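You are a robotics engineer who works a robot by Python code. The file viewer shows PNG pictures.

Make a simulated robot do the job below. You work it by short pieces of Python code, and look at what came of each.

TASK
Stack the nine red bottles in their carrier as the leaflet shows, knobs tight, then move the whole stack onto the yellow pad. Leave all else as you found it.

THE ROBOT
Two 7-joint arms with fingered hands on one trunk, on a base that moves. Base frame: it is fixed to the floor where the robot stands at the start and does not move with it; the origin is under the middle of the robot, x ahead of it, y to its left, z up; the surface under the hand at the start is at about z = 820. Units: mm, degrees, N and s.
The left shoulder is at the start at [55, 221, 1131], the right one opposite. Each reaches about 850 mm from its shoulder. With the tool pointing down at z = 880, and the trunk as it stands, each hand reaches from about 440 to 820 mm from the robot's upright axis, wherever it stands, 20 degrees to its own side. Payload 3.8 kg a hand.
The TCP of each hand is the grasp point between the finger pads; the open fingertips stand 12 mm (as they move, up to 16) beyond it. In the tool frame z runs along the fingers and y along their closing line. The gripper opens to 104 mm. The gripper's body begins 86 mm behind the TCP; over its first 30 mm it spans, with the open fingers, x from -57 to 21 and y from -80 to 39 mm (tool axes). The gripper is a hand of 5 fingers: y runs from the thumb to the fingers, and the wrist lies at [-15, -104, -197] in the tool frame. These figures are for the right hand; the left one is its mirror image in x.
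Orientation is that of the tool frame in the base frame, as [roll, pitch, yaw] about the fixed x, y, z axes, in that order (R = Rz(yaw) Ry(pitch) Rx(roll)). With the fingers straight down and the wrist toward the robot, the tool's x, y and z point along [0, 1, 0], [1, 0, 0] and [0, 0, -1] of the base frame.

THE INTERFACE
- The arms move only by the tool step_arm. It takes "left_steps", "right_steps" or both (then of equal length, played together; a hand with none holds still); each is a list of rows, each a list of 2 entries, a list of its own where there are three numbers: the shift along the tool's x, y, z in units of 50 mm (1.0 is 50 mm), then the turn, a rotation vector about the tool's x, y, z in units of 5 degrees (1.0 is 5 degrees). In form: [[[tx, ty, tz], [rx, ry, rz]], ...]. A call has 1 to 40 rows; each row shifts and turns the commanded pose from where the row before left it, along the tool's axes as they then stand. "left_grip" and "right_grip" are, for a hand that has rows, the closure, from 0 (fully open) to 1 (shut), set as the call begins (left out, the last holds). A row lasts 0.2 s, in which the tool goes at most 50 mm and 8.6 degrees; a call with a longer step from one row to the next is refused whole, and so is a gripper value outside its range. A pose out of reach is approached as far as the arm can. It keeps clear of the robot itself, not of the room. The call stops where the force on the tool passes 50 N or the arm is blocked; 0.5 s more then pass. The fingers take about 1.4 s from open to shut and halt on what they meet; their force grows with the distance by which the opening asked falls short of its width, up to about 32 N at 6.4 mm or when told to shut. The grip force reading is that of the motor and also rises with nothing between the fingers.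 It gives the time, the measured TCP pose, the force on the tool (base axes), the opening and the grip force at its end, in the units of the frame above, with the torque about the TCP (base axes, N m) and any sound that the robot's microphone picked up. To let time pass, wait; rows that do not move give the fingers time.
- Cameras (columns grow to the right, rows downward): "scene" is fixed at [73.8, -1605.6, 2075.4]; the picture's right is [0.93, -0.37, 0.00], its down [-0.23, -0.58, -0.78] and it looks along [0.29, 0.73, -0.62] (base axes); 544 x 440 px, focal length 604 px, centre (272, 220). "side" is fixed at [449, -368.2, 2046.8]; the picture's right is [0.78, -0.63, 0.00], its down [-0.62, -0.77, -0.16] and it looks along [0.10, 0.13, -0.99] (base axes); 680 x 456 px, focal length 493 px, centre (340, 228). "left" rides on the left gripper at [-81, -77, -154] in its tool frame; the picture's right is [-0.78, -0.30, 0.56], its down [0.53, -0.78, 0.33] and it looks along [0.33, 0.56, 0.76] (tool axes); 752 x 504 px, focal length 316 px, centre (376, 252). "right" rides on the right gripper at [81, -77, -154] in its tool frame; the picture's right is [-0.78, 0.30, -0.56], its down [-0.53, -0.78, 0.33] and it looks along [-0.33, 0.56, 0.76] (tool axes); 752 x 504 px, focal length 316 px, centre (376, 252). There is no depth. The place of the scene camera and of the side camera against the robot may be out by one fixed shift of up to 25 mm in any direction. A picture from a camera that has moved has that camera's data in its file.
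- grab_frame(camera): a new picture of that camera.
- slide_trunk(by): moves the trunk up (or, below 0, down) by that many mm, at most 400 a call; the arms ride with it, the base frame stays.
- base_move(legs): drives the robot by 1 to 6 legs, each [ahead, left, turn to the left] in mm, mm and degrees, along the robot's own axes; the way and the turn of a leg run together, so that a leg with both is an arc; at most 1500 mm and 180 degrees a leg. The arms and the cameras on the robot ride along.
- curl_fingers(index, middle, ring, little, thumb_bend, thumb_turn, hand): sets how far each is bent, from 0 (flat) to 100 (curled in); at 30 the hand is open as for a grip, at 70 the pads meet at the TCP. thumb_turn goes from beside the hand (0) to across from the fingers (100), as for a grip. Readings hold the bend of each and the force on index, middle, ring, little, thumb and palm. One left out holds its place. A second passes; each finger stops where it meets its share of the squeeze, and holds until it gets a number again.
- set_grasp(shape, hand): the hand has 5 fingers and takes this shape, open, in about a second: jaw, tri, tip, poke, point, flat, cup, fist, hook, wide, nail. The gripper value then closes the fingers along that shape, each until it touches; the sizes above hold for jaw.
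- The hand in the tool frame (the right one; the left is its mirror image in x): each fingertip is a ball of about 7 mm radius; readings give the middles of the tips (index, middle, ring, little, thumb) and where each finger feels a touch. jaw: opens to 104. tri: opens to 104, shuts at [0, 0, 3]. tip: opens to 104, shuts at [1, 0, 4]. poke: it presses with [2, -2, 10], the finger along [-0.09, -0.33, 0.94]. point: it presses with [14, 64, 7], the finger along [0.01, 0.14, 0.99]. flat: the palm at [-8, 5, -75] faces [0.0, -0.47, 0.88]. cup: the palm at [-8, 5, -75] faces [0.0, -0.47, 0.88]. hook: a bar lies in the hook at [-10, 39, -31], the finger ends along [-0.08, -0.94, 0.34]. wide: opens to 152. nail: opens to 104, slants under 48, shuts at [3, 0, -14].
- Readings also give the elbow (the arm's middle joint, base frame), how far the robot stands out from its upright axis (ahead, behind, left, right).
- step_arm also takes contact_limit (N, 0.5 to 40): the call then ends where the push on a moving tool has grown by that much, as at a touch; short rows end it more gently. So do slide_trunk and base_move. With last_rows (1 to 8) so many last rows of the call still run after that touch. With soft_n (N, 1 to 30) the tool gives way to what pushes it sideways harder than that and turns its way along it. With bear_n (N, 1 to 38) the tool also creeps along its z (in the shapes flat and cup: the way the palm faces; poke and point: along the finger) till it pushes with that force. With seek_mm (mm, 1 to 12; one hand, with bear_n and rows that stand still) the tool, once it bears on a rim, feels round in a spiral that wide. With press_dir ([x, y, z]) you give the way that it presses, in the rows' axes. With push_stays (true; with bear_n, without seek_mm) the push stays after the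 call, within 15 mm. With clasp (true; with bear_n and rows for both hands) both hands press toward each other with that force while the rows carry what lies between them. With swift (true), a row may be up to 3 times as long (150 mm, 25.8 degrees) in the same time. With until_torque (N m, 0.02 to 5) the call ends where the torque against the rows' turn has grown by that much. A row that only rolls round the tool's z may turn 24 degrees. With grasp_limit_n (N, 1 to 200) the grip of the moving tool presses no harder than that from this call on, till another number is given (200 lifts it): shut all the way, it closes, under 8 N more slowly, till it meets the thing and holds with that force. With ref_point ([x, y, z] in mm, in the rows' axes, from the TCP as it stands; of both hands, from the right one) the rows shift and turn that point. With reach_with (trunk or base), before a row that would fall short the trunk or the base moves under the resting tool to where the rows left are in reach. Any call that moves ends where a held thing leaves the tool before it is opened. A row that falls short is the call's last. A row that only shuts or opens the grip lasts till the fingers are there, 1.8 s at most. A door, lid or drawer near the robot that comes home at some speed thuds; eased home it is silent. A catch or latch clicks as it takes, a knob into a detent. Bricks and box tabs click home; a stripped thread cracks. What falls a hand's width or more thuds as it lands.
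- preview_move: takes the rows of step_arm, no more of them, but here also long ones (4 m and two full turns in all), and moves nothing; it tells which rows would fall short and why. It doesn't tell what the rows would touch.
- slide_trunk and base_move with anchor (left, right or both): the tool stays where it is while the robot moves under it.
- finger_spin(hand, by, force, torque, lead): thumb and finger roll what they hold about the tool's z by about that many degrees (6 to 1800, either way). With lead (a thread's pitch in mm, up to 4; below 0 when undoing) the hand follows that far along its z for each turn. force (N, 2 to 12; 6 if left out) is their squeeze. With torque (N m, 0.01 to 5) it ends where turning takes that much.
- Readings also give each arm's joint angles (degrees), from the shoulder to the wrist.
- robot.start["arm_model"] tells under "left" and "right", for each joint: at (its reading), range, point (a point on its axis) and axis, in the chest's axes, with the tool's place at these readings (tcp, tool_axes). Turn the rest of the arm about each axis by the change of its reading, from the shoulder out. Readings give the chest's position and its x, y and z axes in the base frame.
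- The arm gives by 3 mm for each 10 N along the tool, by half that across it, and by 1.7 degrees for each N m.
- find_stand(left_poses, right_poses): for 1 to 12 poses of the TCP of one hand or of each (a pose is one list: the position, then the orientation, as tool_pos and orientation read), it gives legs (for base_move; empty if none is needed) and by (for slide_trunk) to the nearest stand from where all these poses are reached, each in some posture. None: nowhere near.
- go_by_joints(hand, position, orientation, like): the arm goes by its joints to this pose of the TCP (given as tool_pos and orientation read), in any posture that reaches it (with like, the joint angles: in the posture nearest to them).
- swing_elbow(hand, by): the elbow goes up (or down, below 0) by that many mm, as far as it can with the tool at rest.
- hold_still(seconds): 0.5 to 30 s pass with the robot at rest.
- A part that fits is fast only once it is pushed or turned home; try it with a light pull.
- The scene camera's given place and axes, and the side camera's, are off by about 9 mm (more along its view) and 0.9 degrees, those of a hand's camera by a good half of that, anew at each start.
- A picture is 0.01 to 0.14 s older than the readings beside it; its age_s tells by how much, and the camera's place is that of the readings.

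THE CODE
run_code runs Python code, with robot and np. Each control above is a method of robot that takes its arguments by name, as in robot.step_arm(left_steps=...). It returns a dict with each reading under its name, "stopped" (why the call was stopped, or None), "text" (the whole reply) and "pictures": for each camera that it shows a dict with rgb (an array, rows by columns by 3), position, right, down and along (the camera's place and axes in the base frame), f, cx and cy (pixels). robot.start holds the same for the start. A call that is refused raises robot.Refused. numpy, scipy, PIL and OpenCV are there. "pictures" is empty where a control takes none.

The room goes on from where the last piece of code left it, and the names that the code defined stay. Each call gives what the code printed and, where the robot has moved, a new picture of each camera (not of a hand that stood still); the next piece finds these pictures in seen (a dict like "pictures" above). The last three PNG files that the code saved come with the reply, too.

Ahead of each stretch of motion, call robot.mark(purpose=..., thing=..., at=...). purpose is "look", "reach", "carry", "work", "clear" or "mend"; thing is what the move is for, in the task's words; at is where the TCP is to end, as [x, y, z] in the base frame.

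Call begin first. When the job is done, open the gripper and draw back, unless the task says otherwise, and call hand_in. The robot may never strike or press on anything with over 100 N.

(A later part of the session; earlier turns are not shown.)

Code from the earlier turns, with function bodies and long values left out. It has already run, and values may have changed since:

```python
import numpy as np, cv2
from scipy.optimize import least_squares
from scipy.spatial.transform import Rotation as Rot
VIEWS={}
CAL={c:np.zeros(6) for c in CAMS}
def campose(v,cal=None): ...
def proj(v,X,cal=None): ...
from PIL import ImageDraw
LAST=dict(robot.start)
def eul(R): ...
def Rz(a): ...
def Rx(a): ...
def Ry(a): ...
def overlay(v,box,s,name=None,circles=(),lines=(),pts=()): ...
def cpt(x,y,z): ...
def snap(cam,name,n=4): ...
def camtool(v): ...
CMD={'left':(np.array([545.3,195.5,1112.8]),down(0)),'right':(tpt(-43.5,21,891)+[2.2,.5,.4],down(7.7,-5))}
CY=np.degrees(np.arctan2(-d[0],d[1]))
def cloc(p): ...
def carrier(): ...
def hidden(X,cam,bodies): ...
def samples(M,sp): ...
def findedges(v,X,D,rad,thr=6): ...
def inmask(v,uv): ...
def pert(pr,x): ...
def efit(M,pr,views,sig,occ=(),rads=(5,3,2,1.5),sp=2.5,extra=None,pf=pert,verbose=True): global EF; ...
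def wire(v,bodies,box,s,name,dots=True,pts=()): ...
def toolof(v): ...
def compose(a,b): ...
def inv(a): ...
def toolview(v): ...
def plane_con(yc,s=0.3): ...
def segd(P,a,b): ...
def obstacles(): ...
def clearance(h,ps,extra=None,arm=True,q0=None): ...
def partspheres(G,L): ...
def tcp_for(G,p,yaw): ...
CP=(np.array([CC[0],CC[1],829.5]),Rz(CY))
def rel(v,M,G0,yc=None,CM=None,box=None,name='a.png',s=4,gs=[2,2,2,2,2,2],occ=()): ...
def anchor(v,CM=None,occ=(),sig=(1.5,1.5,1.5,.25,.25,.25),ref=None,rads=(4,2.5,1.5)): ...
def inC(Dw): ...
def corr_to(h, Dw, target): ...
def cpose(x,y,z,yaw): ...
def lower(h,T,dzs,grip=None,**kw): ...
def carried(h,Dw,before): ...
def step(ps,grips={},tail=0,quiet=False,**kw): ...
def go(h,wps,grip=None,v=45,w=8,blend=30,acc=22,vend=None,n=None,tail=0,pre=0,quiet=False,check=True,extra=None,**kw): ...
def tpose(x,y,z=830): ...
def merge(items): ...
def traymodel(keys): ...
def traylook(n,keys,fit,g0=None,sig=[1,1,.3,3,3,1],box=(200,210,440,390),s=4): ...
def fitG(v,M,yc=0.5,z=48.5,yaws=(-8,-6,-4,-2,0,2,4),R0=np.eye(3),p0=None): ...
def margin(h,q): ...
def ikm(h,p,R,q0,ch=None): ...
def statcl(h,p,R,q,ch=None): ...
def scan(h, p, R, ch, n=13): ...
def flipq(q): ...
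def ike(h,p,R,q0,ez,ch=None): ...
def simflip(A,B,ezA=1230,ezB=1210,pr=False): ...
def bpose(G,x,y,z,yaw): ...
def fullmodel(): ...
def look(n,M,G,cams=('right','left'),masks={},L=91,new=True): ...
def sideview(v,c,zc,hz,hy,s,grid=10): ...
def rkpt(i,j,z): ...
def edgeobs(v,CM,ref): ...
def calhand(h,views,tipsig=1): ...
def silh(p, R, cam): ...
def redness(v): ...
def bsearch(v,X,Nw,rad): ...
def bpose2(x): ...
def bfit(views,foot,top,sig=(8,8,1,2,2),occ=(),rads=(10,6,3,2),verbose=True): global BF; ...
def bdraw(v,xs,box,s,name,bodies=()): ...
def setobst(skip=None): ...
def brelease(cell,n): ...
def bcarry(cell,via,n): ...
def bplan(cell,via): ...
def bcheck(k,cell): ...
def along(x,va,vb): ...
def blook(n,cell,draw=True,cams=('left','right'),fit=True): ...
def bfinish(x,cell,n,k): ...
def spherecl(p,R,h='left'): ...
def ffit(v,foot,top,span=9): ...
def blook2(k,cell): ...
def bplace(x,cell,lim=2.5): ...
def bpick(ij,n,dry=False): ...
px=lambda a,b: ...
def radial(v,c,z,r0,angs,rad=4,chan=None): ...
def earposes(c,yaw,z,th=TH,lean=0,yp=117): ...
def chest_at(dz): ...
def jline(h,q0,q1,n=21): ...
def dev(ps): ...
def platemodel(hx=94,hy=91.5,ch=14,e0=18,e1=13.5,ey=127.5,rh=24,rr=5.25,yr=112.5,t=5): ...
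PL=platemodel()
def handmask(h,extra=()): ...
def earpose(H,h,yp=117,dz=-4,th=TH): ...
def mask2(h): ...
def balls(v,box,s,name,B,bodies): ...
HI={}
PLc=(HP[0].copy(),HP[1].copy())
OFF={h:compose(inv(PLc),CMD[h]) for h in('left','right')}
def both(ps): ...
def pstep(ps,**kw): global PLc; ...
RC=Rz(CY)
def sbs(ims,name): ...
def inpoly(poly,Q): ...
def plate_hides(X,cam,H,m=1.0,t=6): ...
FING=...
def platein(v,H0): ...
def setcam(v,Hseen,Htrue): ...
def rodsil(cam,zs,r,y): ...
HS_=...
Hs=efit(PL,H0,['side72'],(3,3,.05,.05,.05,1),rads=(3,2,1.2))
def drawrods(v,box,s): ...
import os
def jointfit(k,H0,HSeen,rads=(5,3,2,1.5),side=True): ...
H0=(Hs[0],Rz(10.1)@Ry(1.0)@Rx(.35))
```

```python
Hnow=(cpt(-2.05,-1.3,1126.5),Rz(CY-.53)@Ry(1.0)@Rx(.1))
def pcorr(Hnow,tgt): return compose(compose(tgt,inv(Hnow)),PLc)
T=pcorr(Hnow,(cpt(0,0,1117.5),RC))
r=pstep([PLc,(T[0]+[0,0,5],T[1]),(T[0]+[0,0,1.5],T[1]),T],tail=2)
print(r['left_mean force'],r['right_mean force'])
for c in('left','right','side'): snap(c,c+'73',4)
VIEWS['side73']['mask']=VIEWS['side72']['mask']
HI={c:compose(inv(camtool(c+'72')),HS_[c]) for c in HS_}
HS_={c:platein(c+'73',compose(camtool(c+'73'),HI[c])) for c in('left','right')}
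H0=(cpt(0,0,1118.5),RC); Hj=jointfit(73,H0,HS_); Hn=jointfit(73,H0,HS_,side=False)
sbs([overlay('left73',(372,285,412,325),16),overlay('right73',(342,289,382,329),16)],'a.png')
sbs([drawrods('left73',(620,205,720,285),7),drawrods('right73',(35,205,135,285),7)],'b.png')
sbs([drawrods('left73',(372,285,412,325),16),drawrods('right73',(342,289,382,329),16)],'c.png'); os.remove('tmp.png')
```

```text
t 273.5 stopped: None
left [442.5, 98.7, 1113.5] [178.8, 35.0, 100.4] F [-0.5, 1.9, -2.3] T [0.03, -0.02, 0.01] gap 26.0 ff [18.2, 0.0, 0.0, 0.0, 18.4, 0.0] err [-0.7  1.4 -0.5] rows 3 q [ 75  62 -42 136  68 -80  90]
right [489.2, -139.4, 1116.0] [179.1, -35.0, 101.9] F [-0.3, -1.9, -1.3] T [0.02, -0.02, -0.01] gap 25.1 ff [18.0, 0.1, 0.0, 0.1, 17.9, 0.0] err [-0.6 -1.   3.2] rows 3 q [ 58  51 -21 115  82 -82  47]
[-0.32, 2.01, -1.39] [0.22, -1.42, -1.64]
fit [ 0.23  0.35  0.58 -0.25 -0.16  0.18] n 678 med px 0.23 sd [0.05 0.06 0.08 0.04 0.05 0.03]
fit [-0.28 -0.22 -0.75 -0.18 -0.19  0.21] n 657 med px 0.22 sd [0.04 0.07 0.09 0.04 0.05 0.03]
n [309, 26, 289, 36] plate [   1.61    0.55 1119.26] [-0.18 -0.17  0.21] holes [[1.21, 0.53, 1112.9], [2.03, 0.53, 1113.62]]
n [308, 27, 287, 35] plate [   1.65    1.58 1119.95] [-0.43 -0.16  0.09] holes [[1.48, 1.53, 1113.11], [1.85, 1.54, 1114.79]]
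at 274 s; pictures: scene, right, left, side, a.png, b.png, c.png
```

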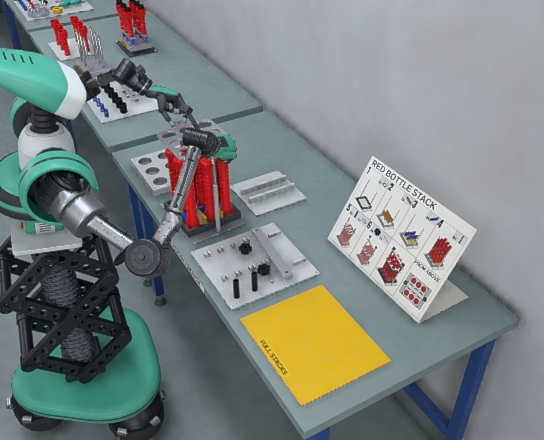

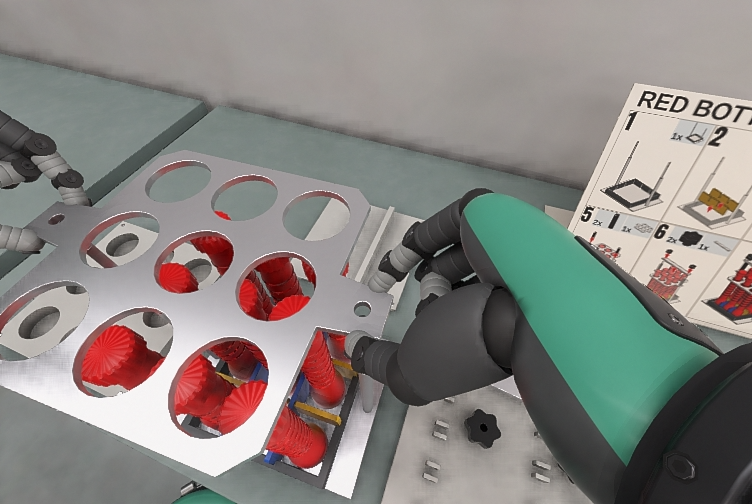

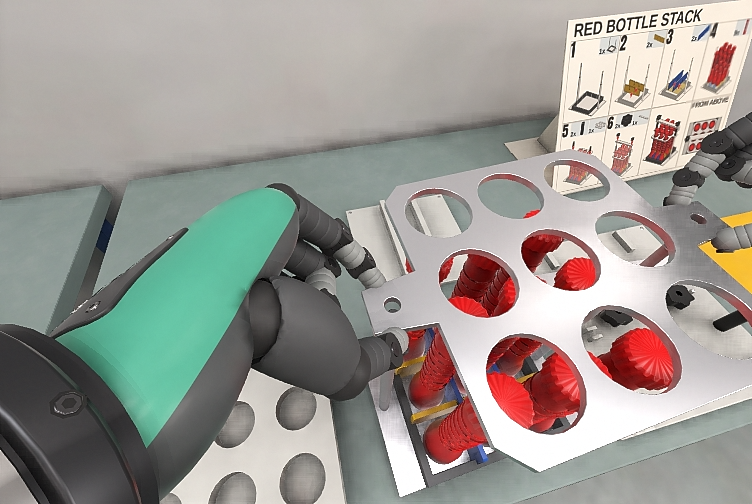

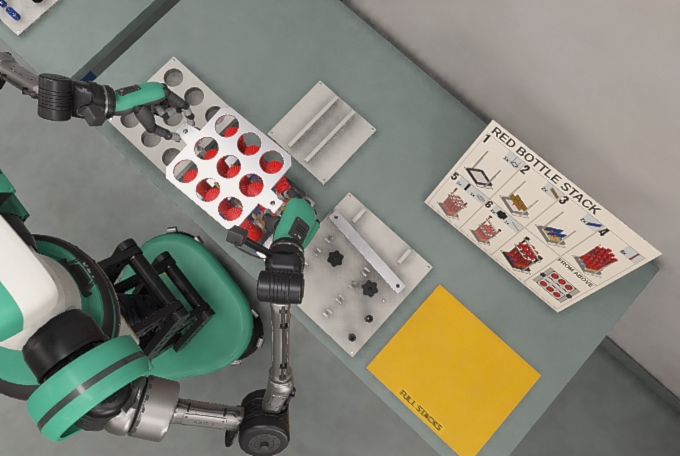

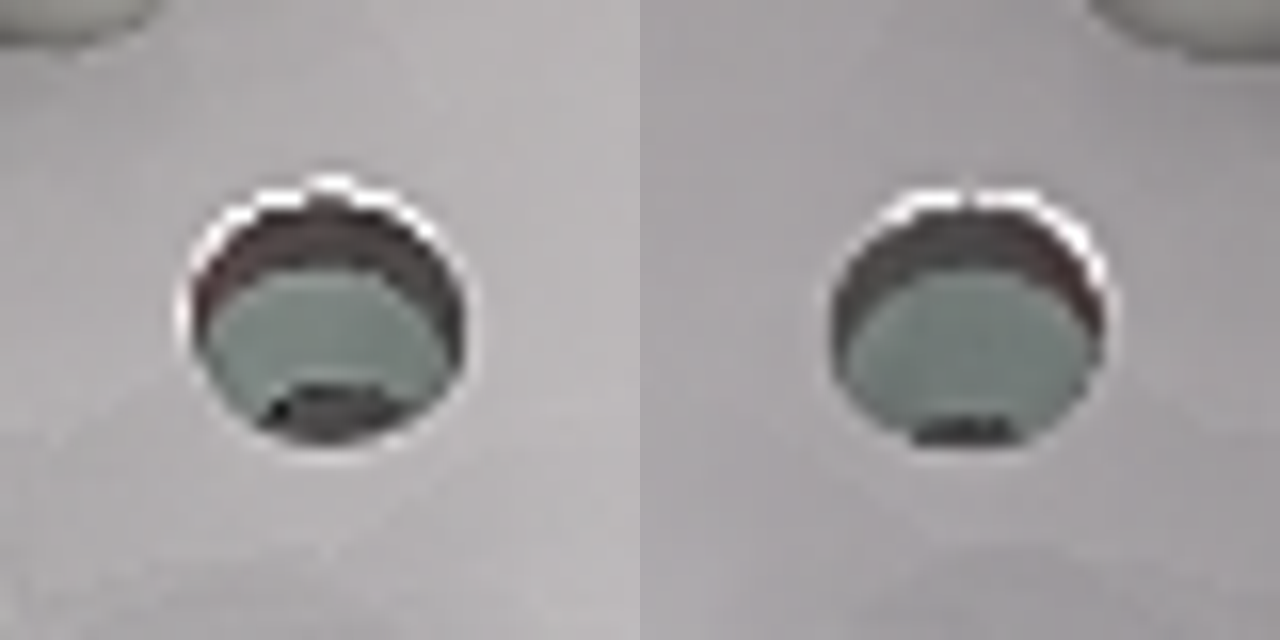

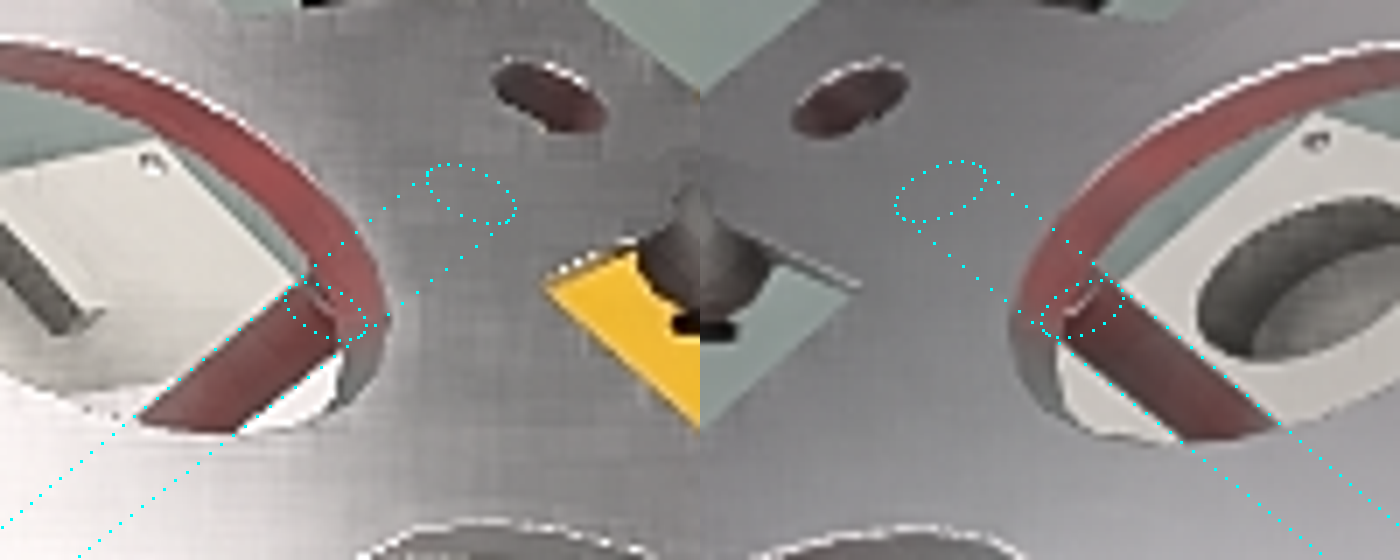

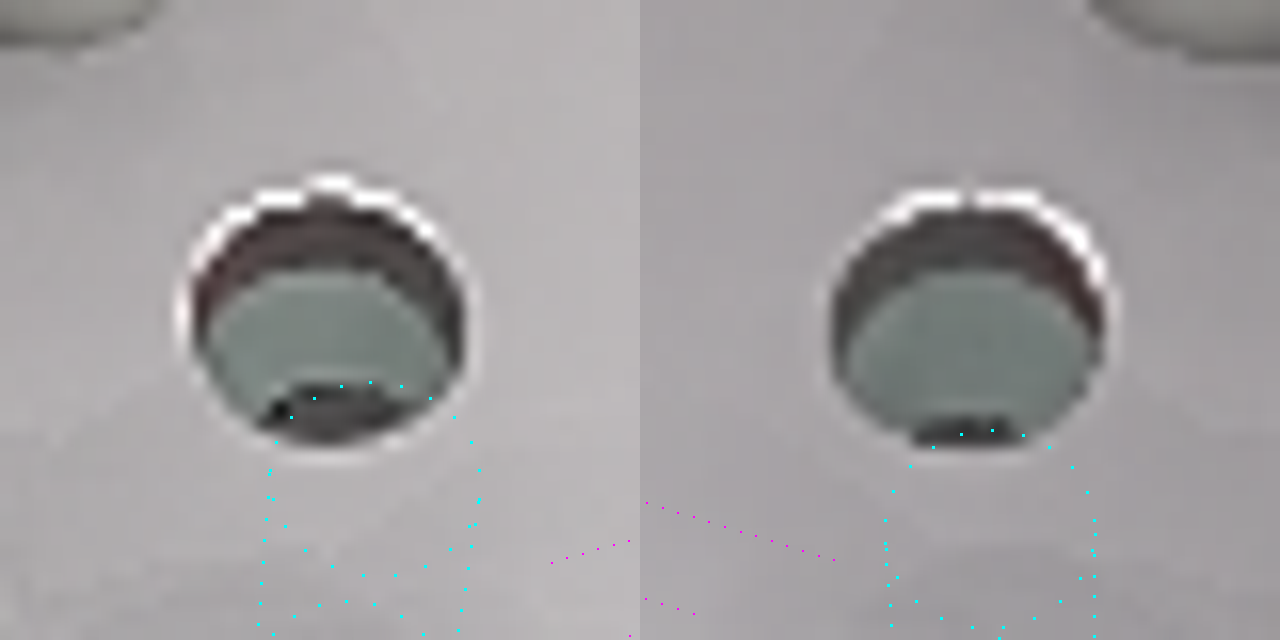

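```python
Hnow=(cpt(1.55,.6,1117),Rz(CY+.17)@Ry(-.15))
T=pcorr(Hnow,(cpt(0,0,1117),RC))
ps=[PLc]+[(T[0]-[0,0,z],T[1]) for z in (0.3,1.5,3,5,7,9.5,12.5,16,20,25,30,35,39,42)]
r=pstep(ps,contact_limit=3)
def plook(k,z,side=True,draw=True):
    global HS_,HI,Hj
    for c in('left','right','side'): snap(c,f'{c}{k}',3)
    VIEWS[f'side{k}']['mask']=VIEWS['side72']['mask']
    HS_={c:platein(f'{c}{k}',compose(camtool(f'{c}{k}'),HI[c])) for c in('left','right')}
    Hj=jointfit(k,(cpt(0,0,z),RC),HS_,side=side)
print(T[0][2]-PLc[0][2])
plook(74,1119-(T[0][2]-PLc[0][2]),side=False)
sbs([overlay('left74',(360,260,430,330),9),overlay('right74',(325,264,395,334),9)],'a.png')
```

```text
t 275.3 stopped: stopped in row 6 (left hand): the force on the tool changed by as much as was asked; the commanded pose now lies on the row's line, as far along as the tool got
left [443.9, 99.5, 1107.7] [179.0, 35.0, 100.7] F [-0.9, 3.3, -1.5] T [0.04, 0.06, 0.15] gap 26.6 ff [18.7, 0.0, 0.1, 0.1, 17.5, 0.0] err [ 1.8  3.  35.7] rows 14 q [ 74  62 -42 137  67 -79  91]
right [488.0, -141.9, 1111.3] [178.8, -34.9, 102.0] F [0.1, -2.3, -1.2] T [0.0, -0.1, 0.02] gap 25.0 ff [17.9, 0.0, 0.0, 0.0, 18.7, 0.0] err [-0.  -2.6 40.5] rows 14 q [ 57  52 -20 116  82 -81  46]
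1.4764241863058487
fit [-1.22 -1.86  1.78 -0.06 -1.74 -0.36] n 671 med px 0.22 sd [0.05 0.06 0.08 0.04 0.05 0.03]
fit [-0.23 -0.24 -1.01 -0.01 -1.59  0.05] n 673 med px 0.25 sd [0.05 0.07 0.1  0.05 0.05 0.03]
n [212, 25, 194, 32] plate [   2.19   -0.32 1123.52] [-0.4   0.5  -0.06] holes [[2.25, -0.36, 1116.74], [2.02, -0.36, 1118.3]]
at 275 s; pictures: scene, right, left, side, a.png
```

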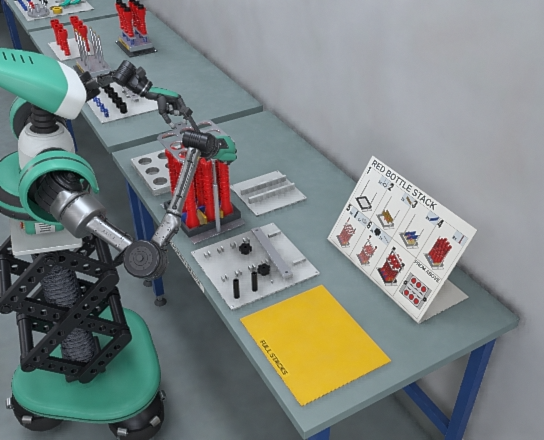

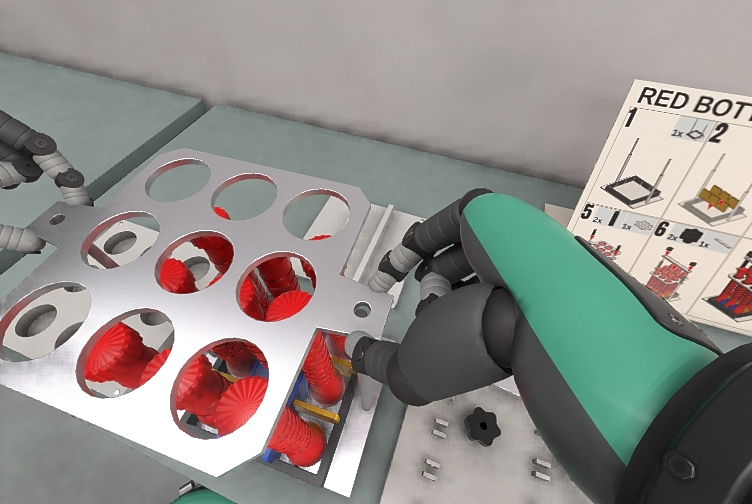

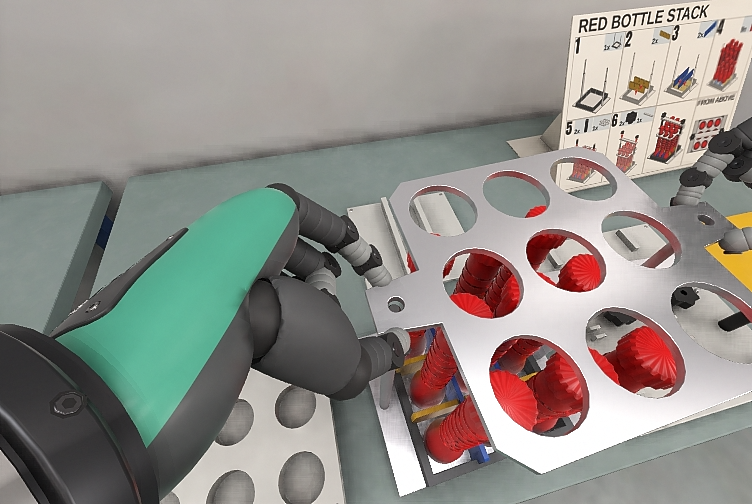

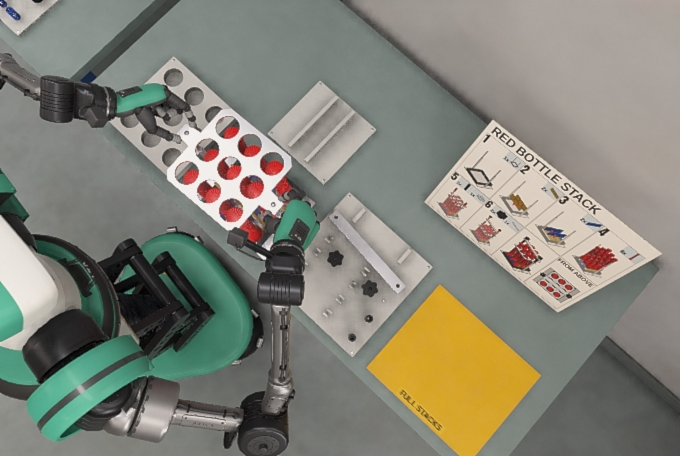

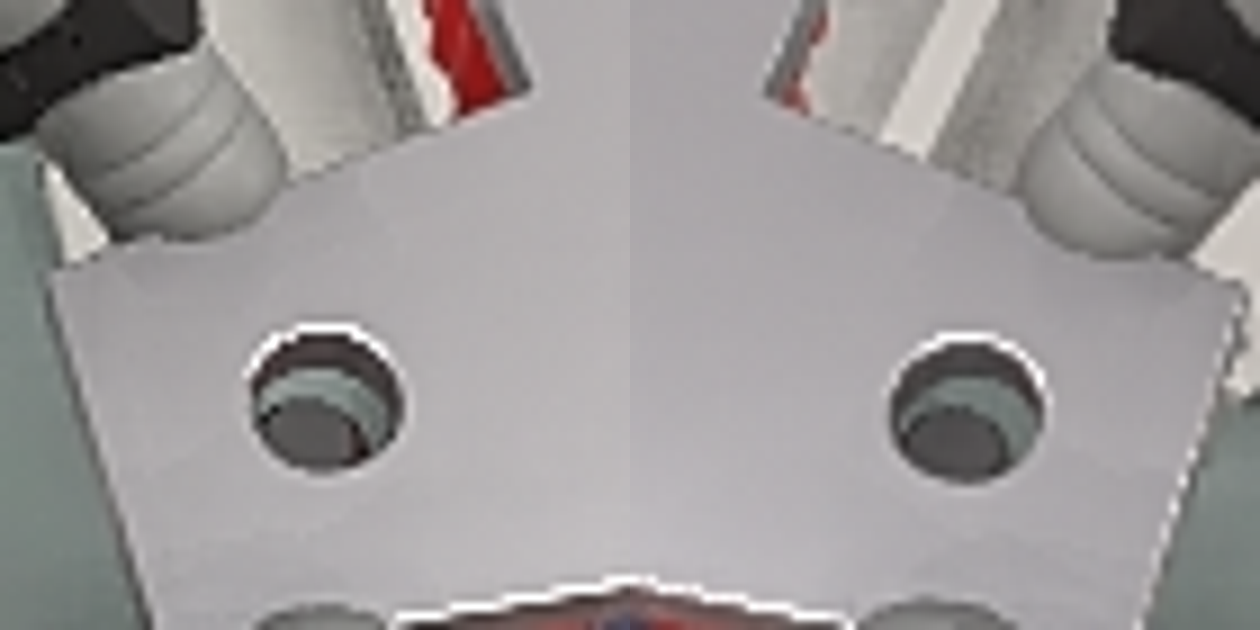

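```python
print(r['text'])
H0=(cpt(0.5,0,1113),RC@Ry(-1.6)); Hj=jointfit(74,H0,HS_); Hn=jointfit(74,H0,HS_,side=False)
sbs([drawrods('left74',(375,285,415,325),16),drawrods('right74',(342,289,382,329),16)],'c.png'); os.remove('tmp.png')
for c in('left','right'):
    p,R=camtool(c+'74'); tp=np.array(LAST[c+'_fingertips'])[[0,4]]; H=HS_[c]; print(c,(((p+tp@R.T)-H[0])@H[1]).round(1).tolist(),tp.tolist(),CMD[c][0].round(1))
```

```text
clock: 275.3
left_tool_pos: [443.9, 99.5, 1107.7]
left_orientation: [179.0, 35.0, 100.7]
left_ft_force: [-0.9, 3.3, -1.5]
left_torque: [0.04, 0.06, 0.15]
left_finger_gap: 26.6
left_finger_force: 20.2
left_shape: tip
left_bend: [61.0, 100.0, 100.0, 100.0, 60.0, 100.0]
left_finger forces: [18.7, 0.0, 0.1, 0.1, 17.5, 0.0]
left_fingertips: [[-7.4, 18.6, 4.6], [9.1, -1.8, -58.9], [25.2, -5.3, -64.8], [37.1, -4.1, -71.4], [-3.4, -19.8, 2.9]]
left_touch: [[-6.6, 14.7, 3.6], -, -, -, [-2.7, -14.4, 3.2]]
left_joint angles: [73.8, 62.3, -42.4, 136.7, 67.2, -79.1, 90.8]
left_elbow: [198.1, 471.1, 1110.4]
right_tool_pos: [488.0, -141.9, 1111.3]
right_orientation: [178.8, -34.9, 102.0]
right_ft_force: [0.1, -2.3, -1.2]
right_torque: [0.0, -0.1, 0.02]
right_finger_gap: 25.0
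right_finger_force: 19.9
right_shape: tip
right_bend: [60.0, 100.0, 100.0, 100.0, 61.0, 100.0]
right_finger forces: [17.9, 0.0, 0.0, 0.0, 18.7, 0.0]
right_fingertips: [[1.9, 18.9, 4.5], [-9.5, -3.2, -59.2], [-24.7, -3.7, -65.1], [-37.5, -6.0, -71.4], [2.1, -20.1, 2.8]]
right_touch: [[2.8, 16.5, 3.4], -, -, -, [1.9, -14.9, 2.9]]
right_joint angles: [57.1, 51.6, -20.4, 115.8, 82.1, -81.1, 46.5]
right_elbow: [206.7, -444.0, 1051.8]
left joints allow a turn about the tool's z of: [240.0, -90.0]
right joints allow a turn about the tool's z of: [160.0, -140.0]
trunk travel left (down, up): [-231.0, 225.0]
robot x, y, heading: [3.6, 3.4, -0.3]
stands out: [542.0, 316.0, 545.0, 523.0]
chest position: [10.0, -0.6, 1158.2]
chest axes: [[0.991, 0.0, -0.1341], [0.0, 1.0, -0.0002], [0.1341, 0.0002, 0.991]]
stopped in row 6 (left hand): the force on the tool changed by as much as was asked; the commanded pose now lies on the row's line, as far along as the tool got
n [306, 40, 291, 39] plate [   0.36   -1.04 1114.53] [-0.28 -1.66  0.03] holes [[0.49, -1.07, 1107.99], [0.58, -1.07, 1109.08]]
n [304, 38, 289, 40] plate [   0.39   -0.42 1115.07] [-0.42 -1.65 -0.04] holes [[0.66, -0.47, 1108.24], [0.46, -0.46, 1109.9]]
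left [[19.3, 114.5, -3.8], [-19.2, 118.3, -4.1]] [[-7.4, 18.6, 4.6], [-3.4, -19.8, 2.9]] [ 442.1   96.5 1107.7]
right [[19.1, -116.3, -4.6], [-19.9, -117.4, -2.7]] [[1.9, 18.9, 4.5], [2.1, -20.1, 2.8]] [ 488.  -139.3 1111.3]
at 275 s; pictures: c.png
```

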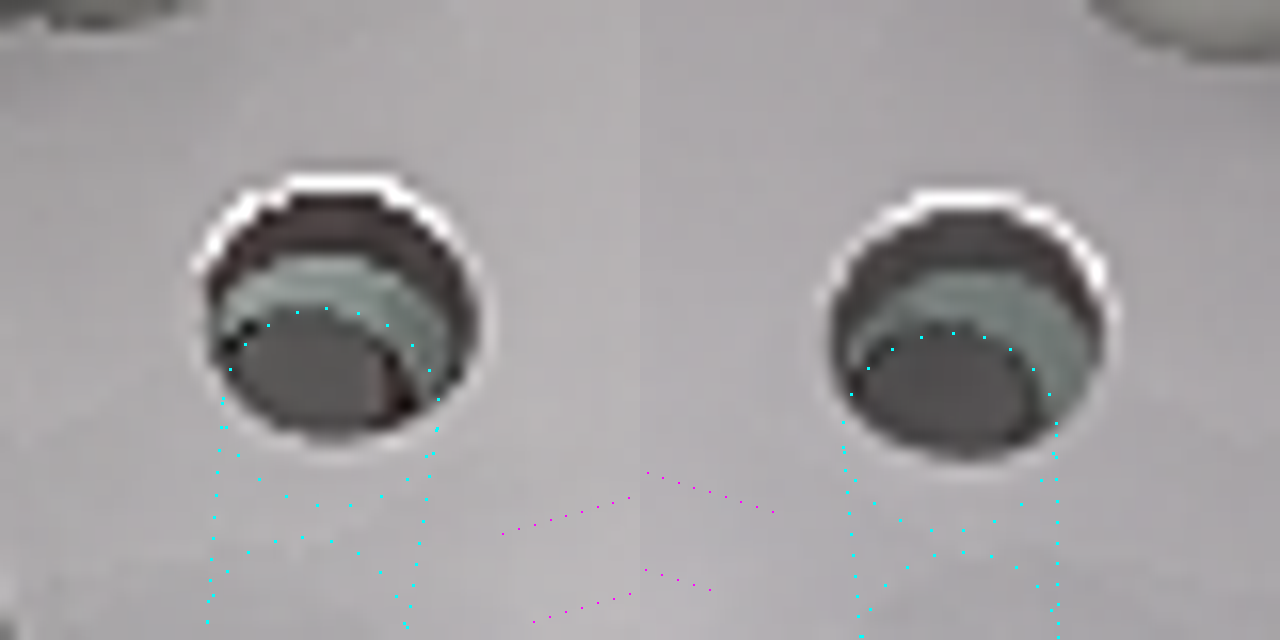

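```python
def rebase(H):
    global PLc,OFF
    PLc=(H[0].copy(),H[1].copy()); OFF={h:compose(inv(PLc),CMD[h]) for h in('left','right')}
rebase((cpt(.5,-.9,1114.5),RC))
T=(cpt(.1,0,1114.5),RC)
ps=[PLc]+[(T[0]-[0,0,z],T[1]) for z in (0,1,2.5,4.5,7,10,14,19,24,29,34,38,40.5)]
r=pstep(ps,contact_limit=4)
print(CMD['left'][0],CMD['right'][0],r['left_fingertips'][0])
z=1114.5-(1109.5-(CMD['left'][0][2]+CMD['right'][0][2])/2); print(z)
def plook(k,H0,side=True):
    global HS_,HI,Hj
    HI={c:compose(inv(camtool(f'{c}{k-1}')),HS_[c]) for c in HS_}
    for c in('left','right','side'): snap(c,f'{c}{k}',3)
    VIEWS[f'side{k}']['mask']=VIEWS['side72']['mask']
    HS_={c:platein(f'{c}{k}',compose(camtool(f'{c}{k}'),HI[c])) for c in('left','right')}
    for c in HS_: print(c,cloc(HS_[c][0]).round(1),np.round(eul(Rz(-CY)@HS_[c][1]),2))
plook(75,None)
sbs([overlay('left75',(360,240,450,330),7),overlay('right75',(305,244,395,334),7)],'a.png')
```

```text
t 277.9 stopped: stopped in row 10 (left hand): the force on the tool changed by as much as was asked; the commanded pose now lies on the row's line, as far along as the tool got
left [442.0, 100.6, 1089.5] [178.7, 35.1, 100.4] F [0.2, 0.8, -2.0] T [0.0, 0.01, 0.01] gap 25.9 ff [18.7, 0.1, 0.0, 0.1, 18.7, 0.1] err [ 0.5  3.3 22.3] rows 13 q [ 70  64 -43 138  65 -76  91]
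right [487.9, -141.9, 1090.5] [179.0, -35.1, 101.9] F [-1.0, -1.4, -1.9] T [-0.01, -0.04, 0.03] gap 25.2 ff [18.2, 0.1, 0.1, 0.0, 18.5, 0.1] err [ 0.4 -3.4 19.7] rows 13 q [ 53  52 -20 117  81 -79  45]
[ 441.53   97.32 1089.5 ] [ 487.46 -138.54 1090.5 ] [-7.4, 18.6, 4.6]
1095.0
fit [ 1.17 -0.91  0.34 -0.24  2.04  0.32] n 660 med px 0.21 sd [0.06 0.06 0.09 0.04 0.05 0.03]
fit [ 0.09  0.65  0.55 -0.31  1.83 -0.05] n 652 med px 0.22 sd [0.04 0.08 0.1  0.05 0.05 0.03]
left [   0.1   -0.7 1091.4] [0.08 0.1  0.12]
right [   1.    -1.5 1094.5] [-0.05  0.32  0.21]
at 278 s; pictures: scene, right, left, side, a.png
```

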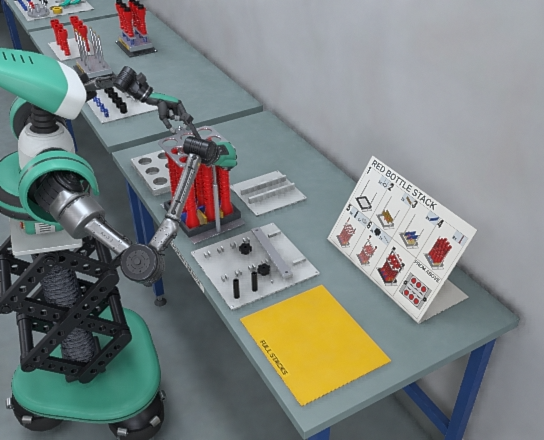

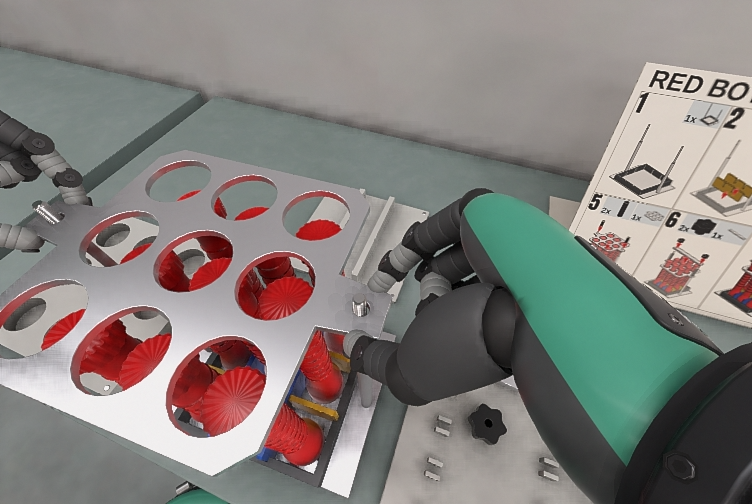

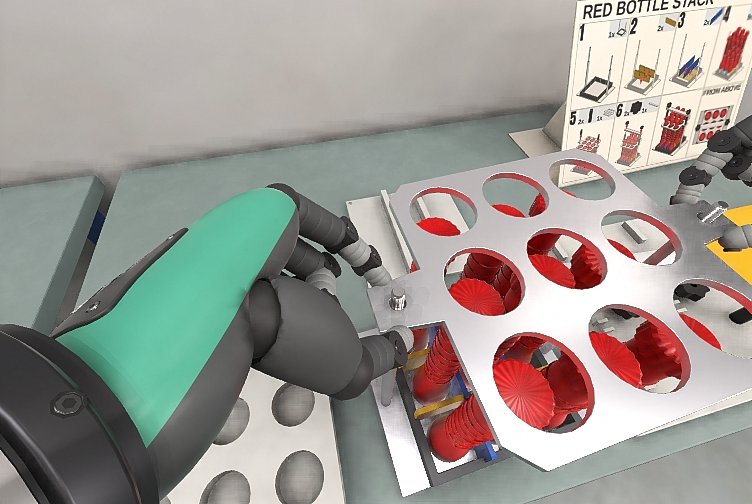

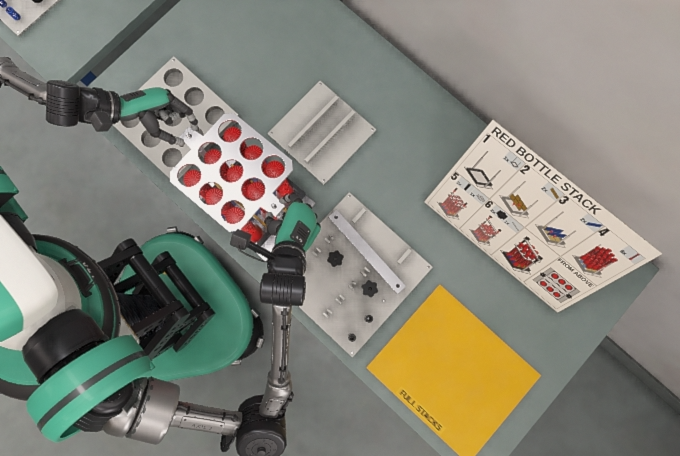

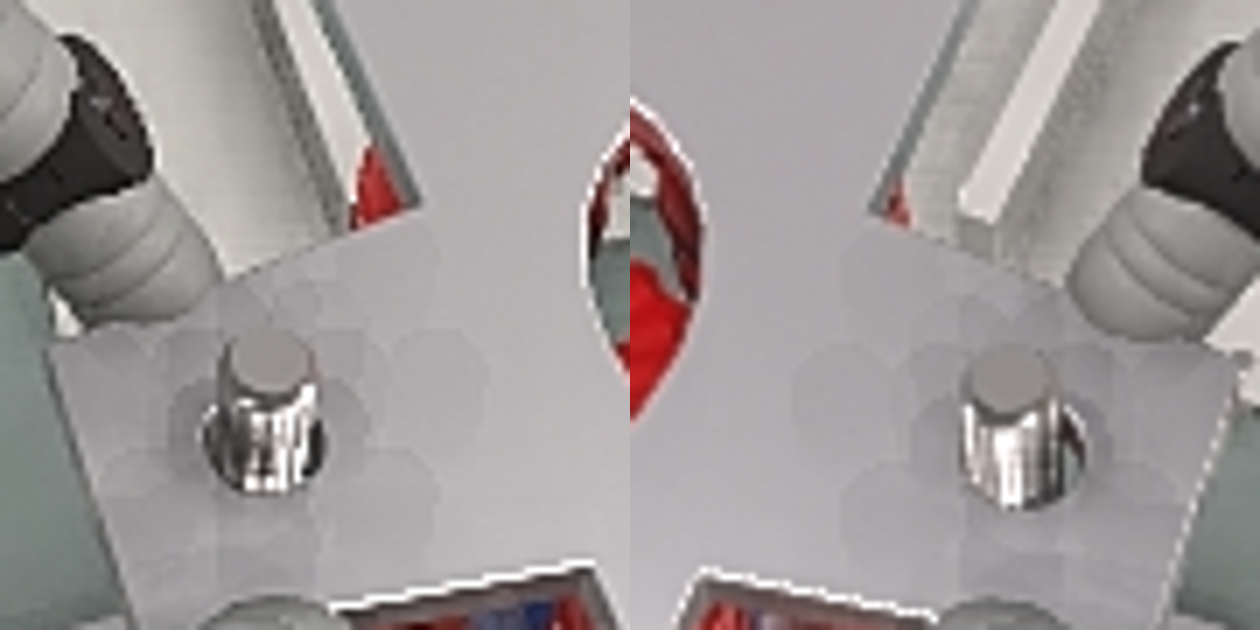

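```python
rebase((cpt(.3,-.4,1094.5),RC))
T=(cpt(.3,-.1,1094.5),RC)
zs=[1093,1090,1086,1081,1077,1074,1072,1070,1068,1066,1063.5,1060,1056,1051,1046,1041,1036,1031,1027,1024,1021.5]
ps=[PLc]+[(cpt(.3,-.1,z),RC) for z in zs]
r=pstep(ps,contact_limit=5,tail=0)
print(CMD['left'][0],CMD['right'][0],r['left_fingertips'][0])
plook(76,None)
```

```text
t 279.0 stopped: stopped in row 3 (right hand): the force on the tool changed by as much as was asked; the commanded pose now lies on the row's line, as far along as the tool got
left [441.6, 100.9, 1084.9] [178.7, 35.1, 100.4] F [-0.6, 1.4, -0.9] T [-0.02, 0.02, 0.04] gap 25.9 ff [19.0, 0.0, 0.0, 0.0, 18.8, 0.1] err [ 0.1  3.3 68.4] rows 21 q [ 70  65 -43 138  64 -76  91]
right [487.4, -141.3, 1090.5] [179.0, -34.9, 101.8] F [-0.1, -2.5, -1.7] T [-0.04, -0.02, 0.06] gap 25.1 ff [18.3, 0.0, 0.0, 0.0, 18.9, 0.0] err [-0.  -3.1 73. ] rows 21 q [ 53  52 -20 117  81 -79  46]
[ 441.48   97.61 1084.9 ] [ 487.41 -138.24 1090.5 ] [-7.4, 18.6, 4.6]
fit [ 0.19  0.29  0.93 -0.53 -0.2   0.1 ] n 647 med px 0.21 sd [0.06 0.06 0.08 0.04 0.05 0.03]
fit [-0.23 -0.2  -1.17 -0.44 -0.17  0.14] n 653 med px 0.22 sd [0.04 0.07 0.09 0.04 0.05 0.03]
left [   0.8    0.3 1091.7] [-0.54  0.02  0.37]
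right [   1.3   -0.1 1091.9] [-0.56  0.33  0.4 ]
at 279 s; pictures: scene, side
```

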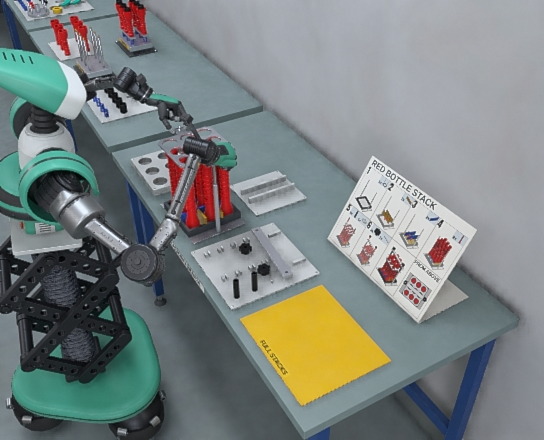

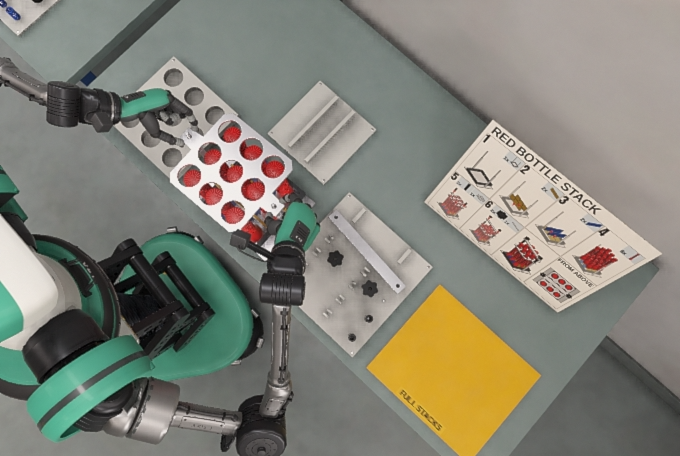

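```python
H0=(cpt(1,0,1093.5),RC@Rx(-.5)); Hj=jointfit(76,H0,HS_,side=False)
sbs([overlay('left76',(380,278,420,318),16),overlay('right76',(342,282,382,322),16)],'a.png')
sbs([drawrods('left76',(380,278,420,318),16),drawrods('right76',(342,282,382,322),16)],'b.png')
sbs([drawrods('left76',(685,190,740,240),12),drawrods('right76',(20,190,75,240),12)],'c.png'); os.remove('tmp.png')
# the rod seen close up earlier
p=cpt(0,112.5,1088); print(proj('left64',p))
```

```text
n [295, 38, 276, 36] plate [  -0.2     0.42 1093.59] [-0.86  0.17  0.09] holes [[-0.41, 0.31, 1085.89], [-0.02, 0.34, 1089.28]]
[298.26 404.95]
at 279 s; pictures: a.png, b.png, c.png
```

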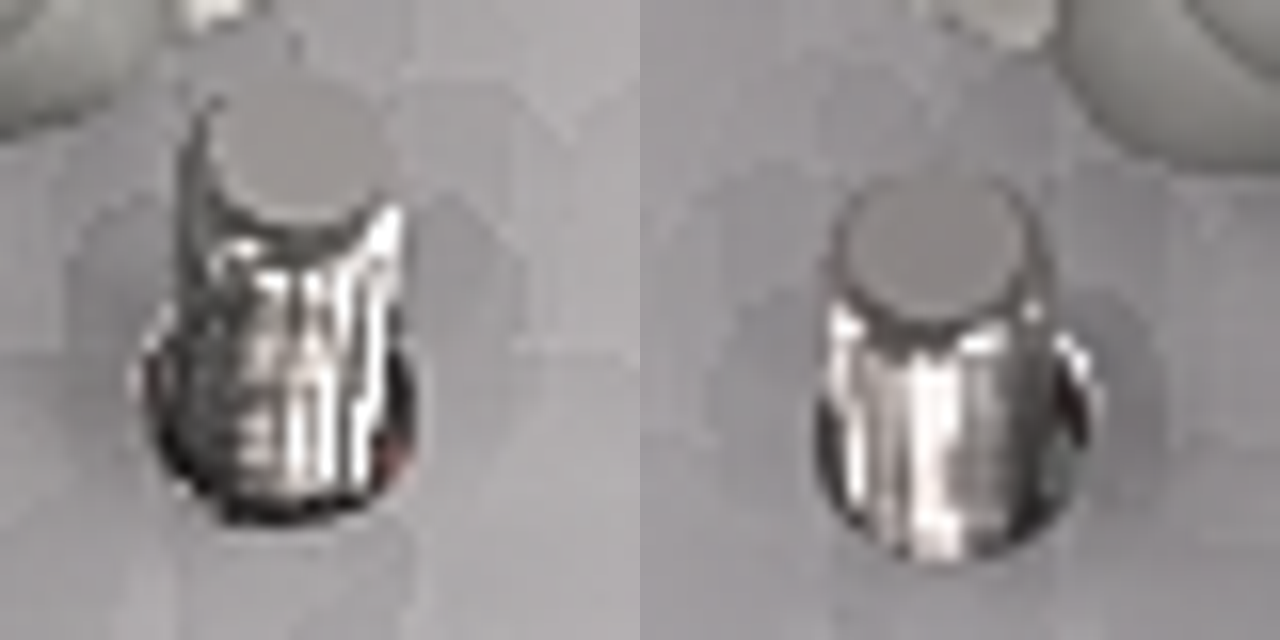

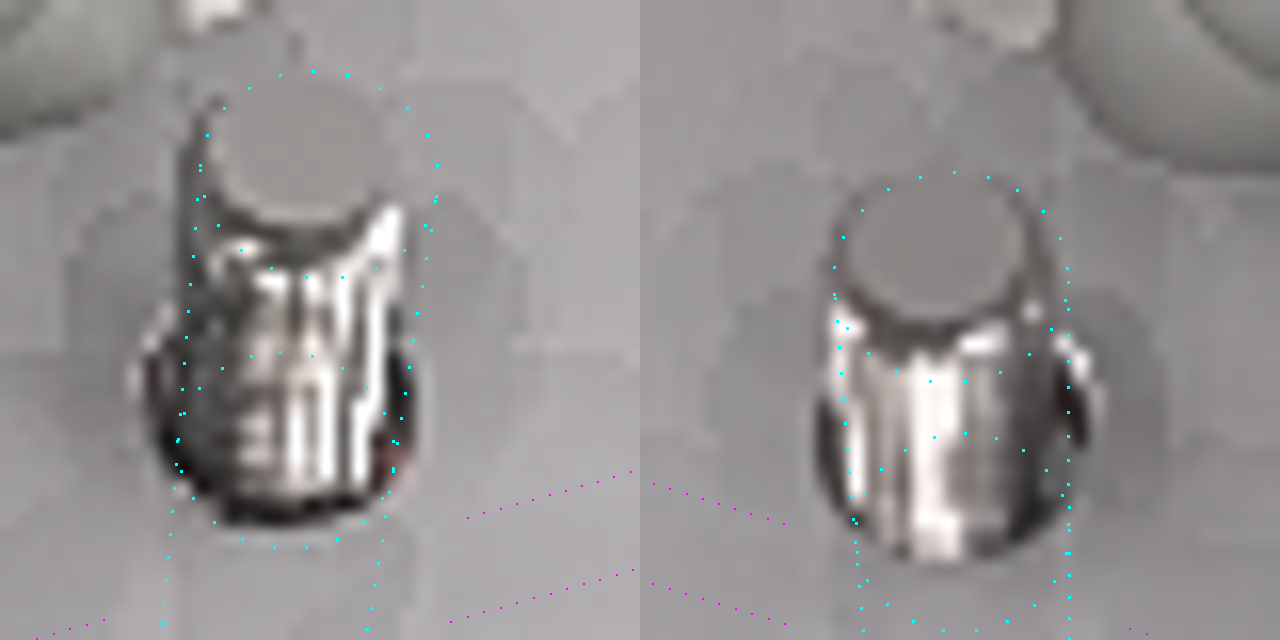

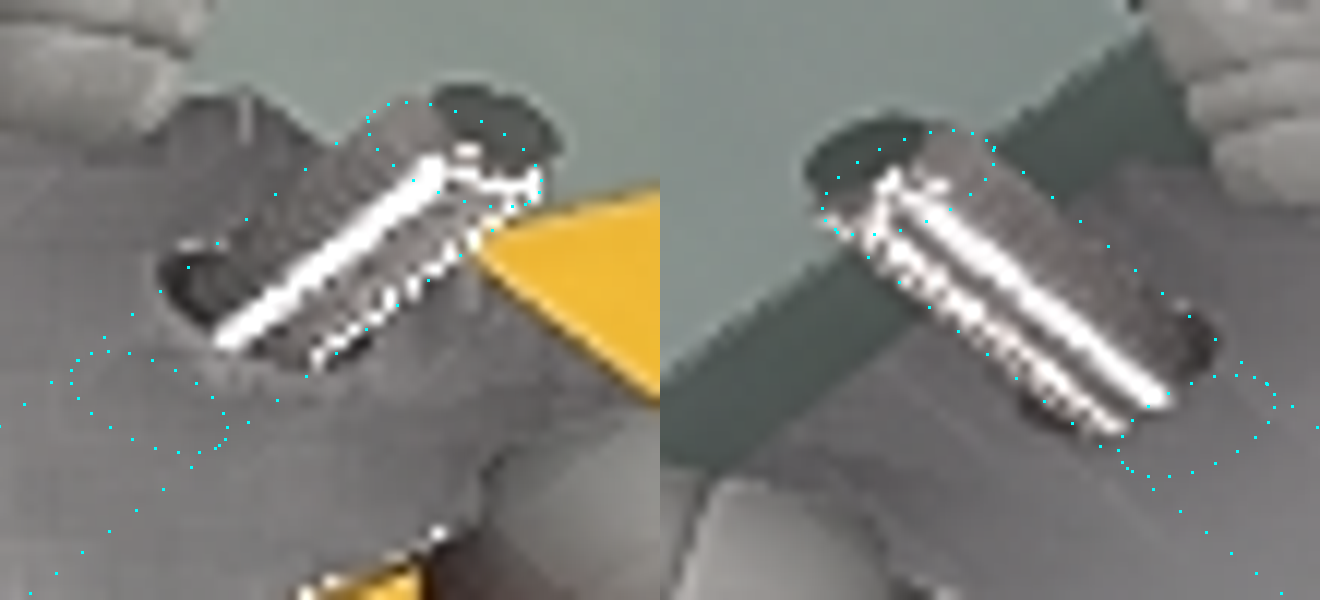

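```python
overlay('left64',(255,385,345,430),14,'a.png'); overlay('left62',(405,430,495,504),12,'b.png')
for v,uvs in(('left64',[(304,400.2),(304,417.8)]),):
    cp,cR,V=campose(v); X=cpt(0,112.5,1088); print('depth',(X-cp)@cR[:,2], 'mm/px',(X-cp)@cR[:,2]/V['f'])
```

```text
depth 150.15769903805136 mm/px 0.4744319084930533
at 279 s; pictures: a.png, b.png
```

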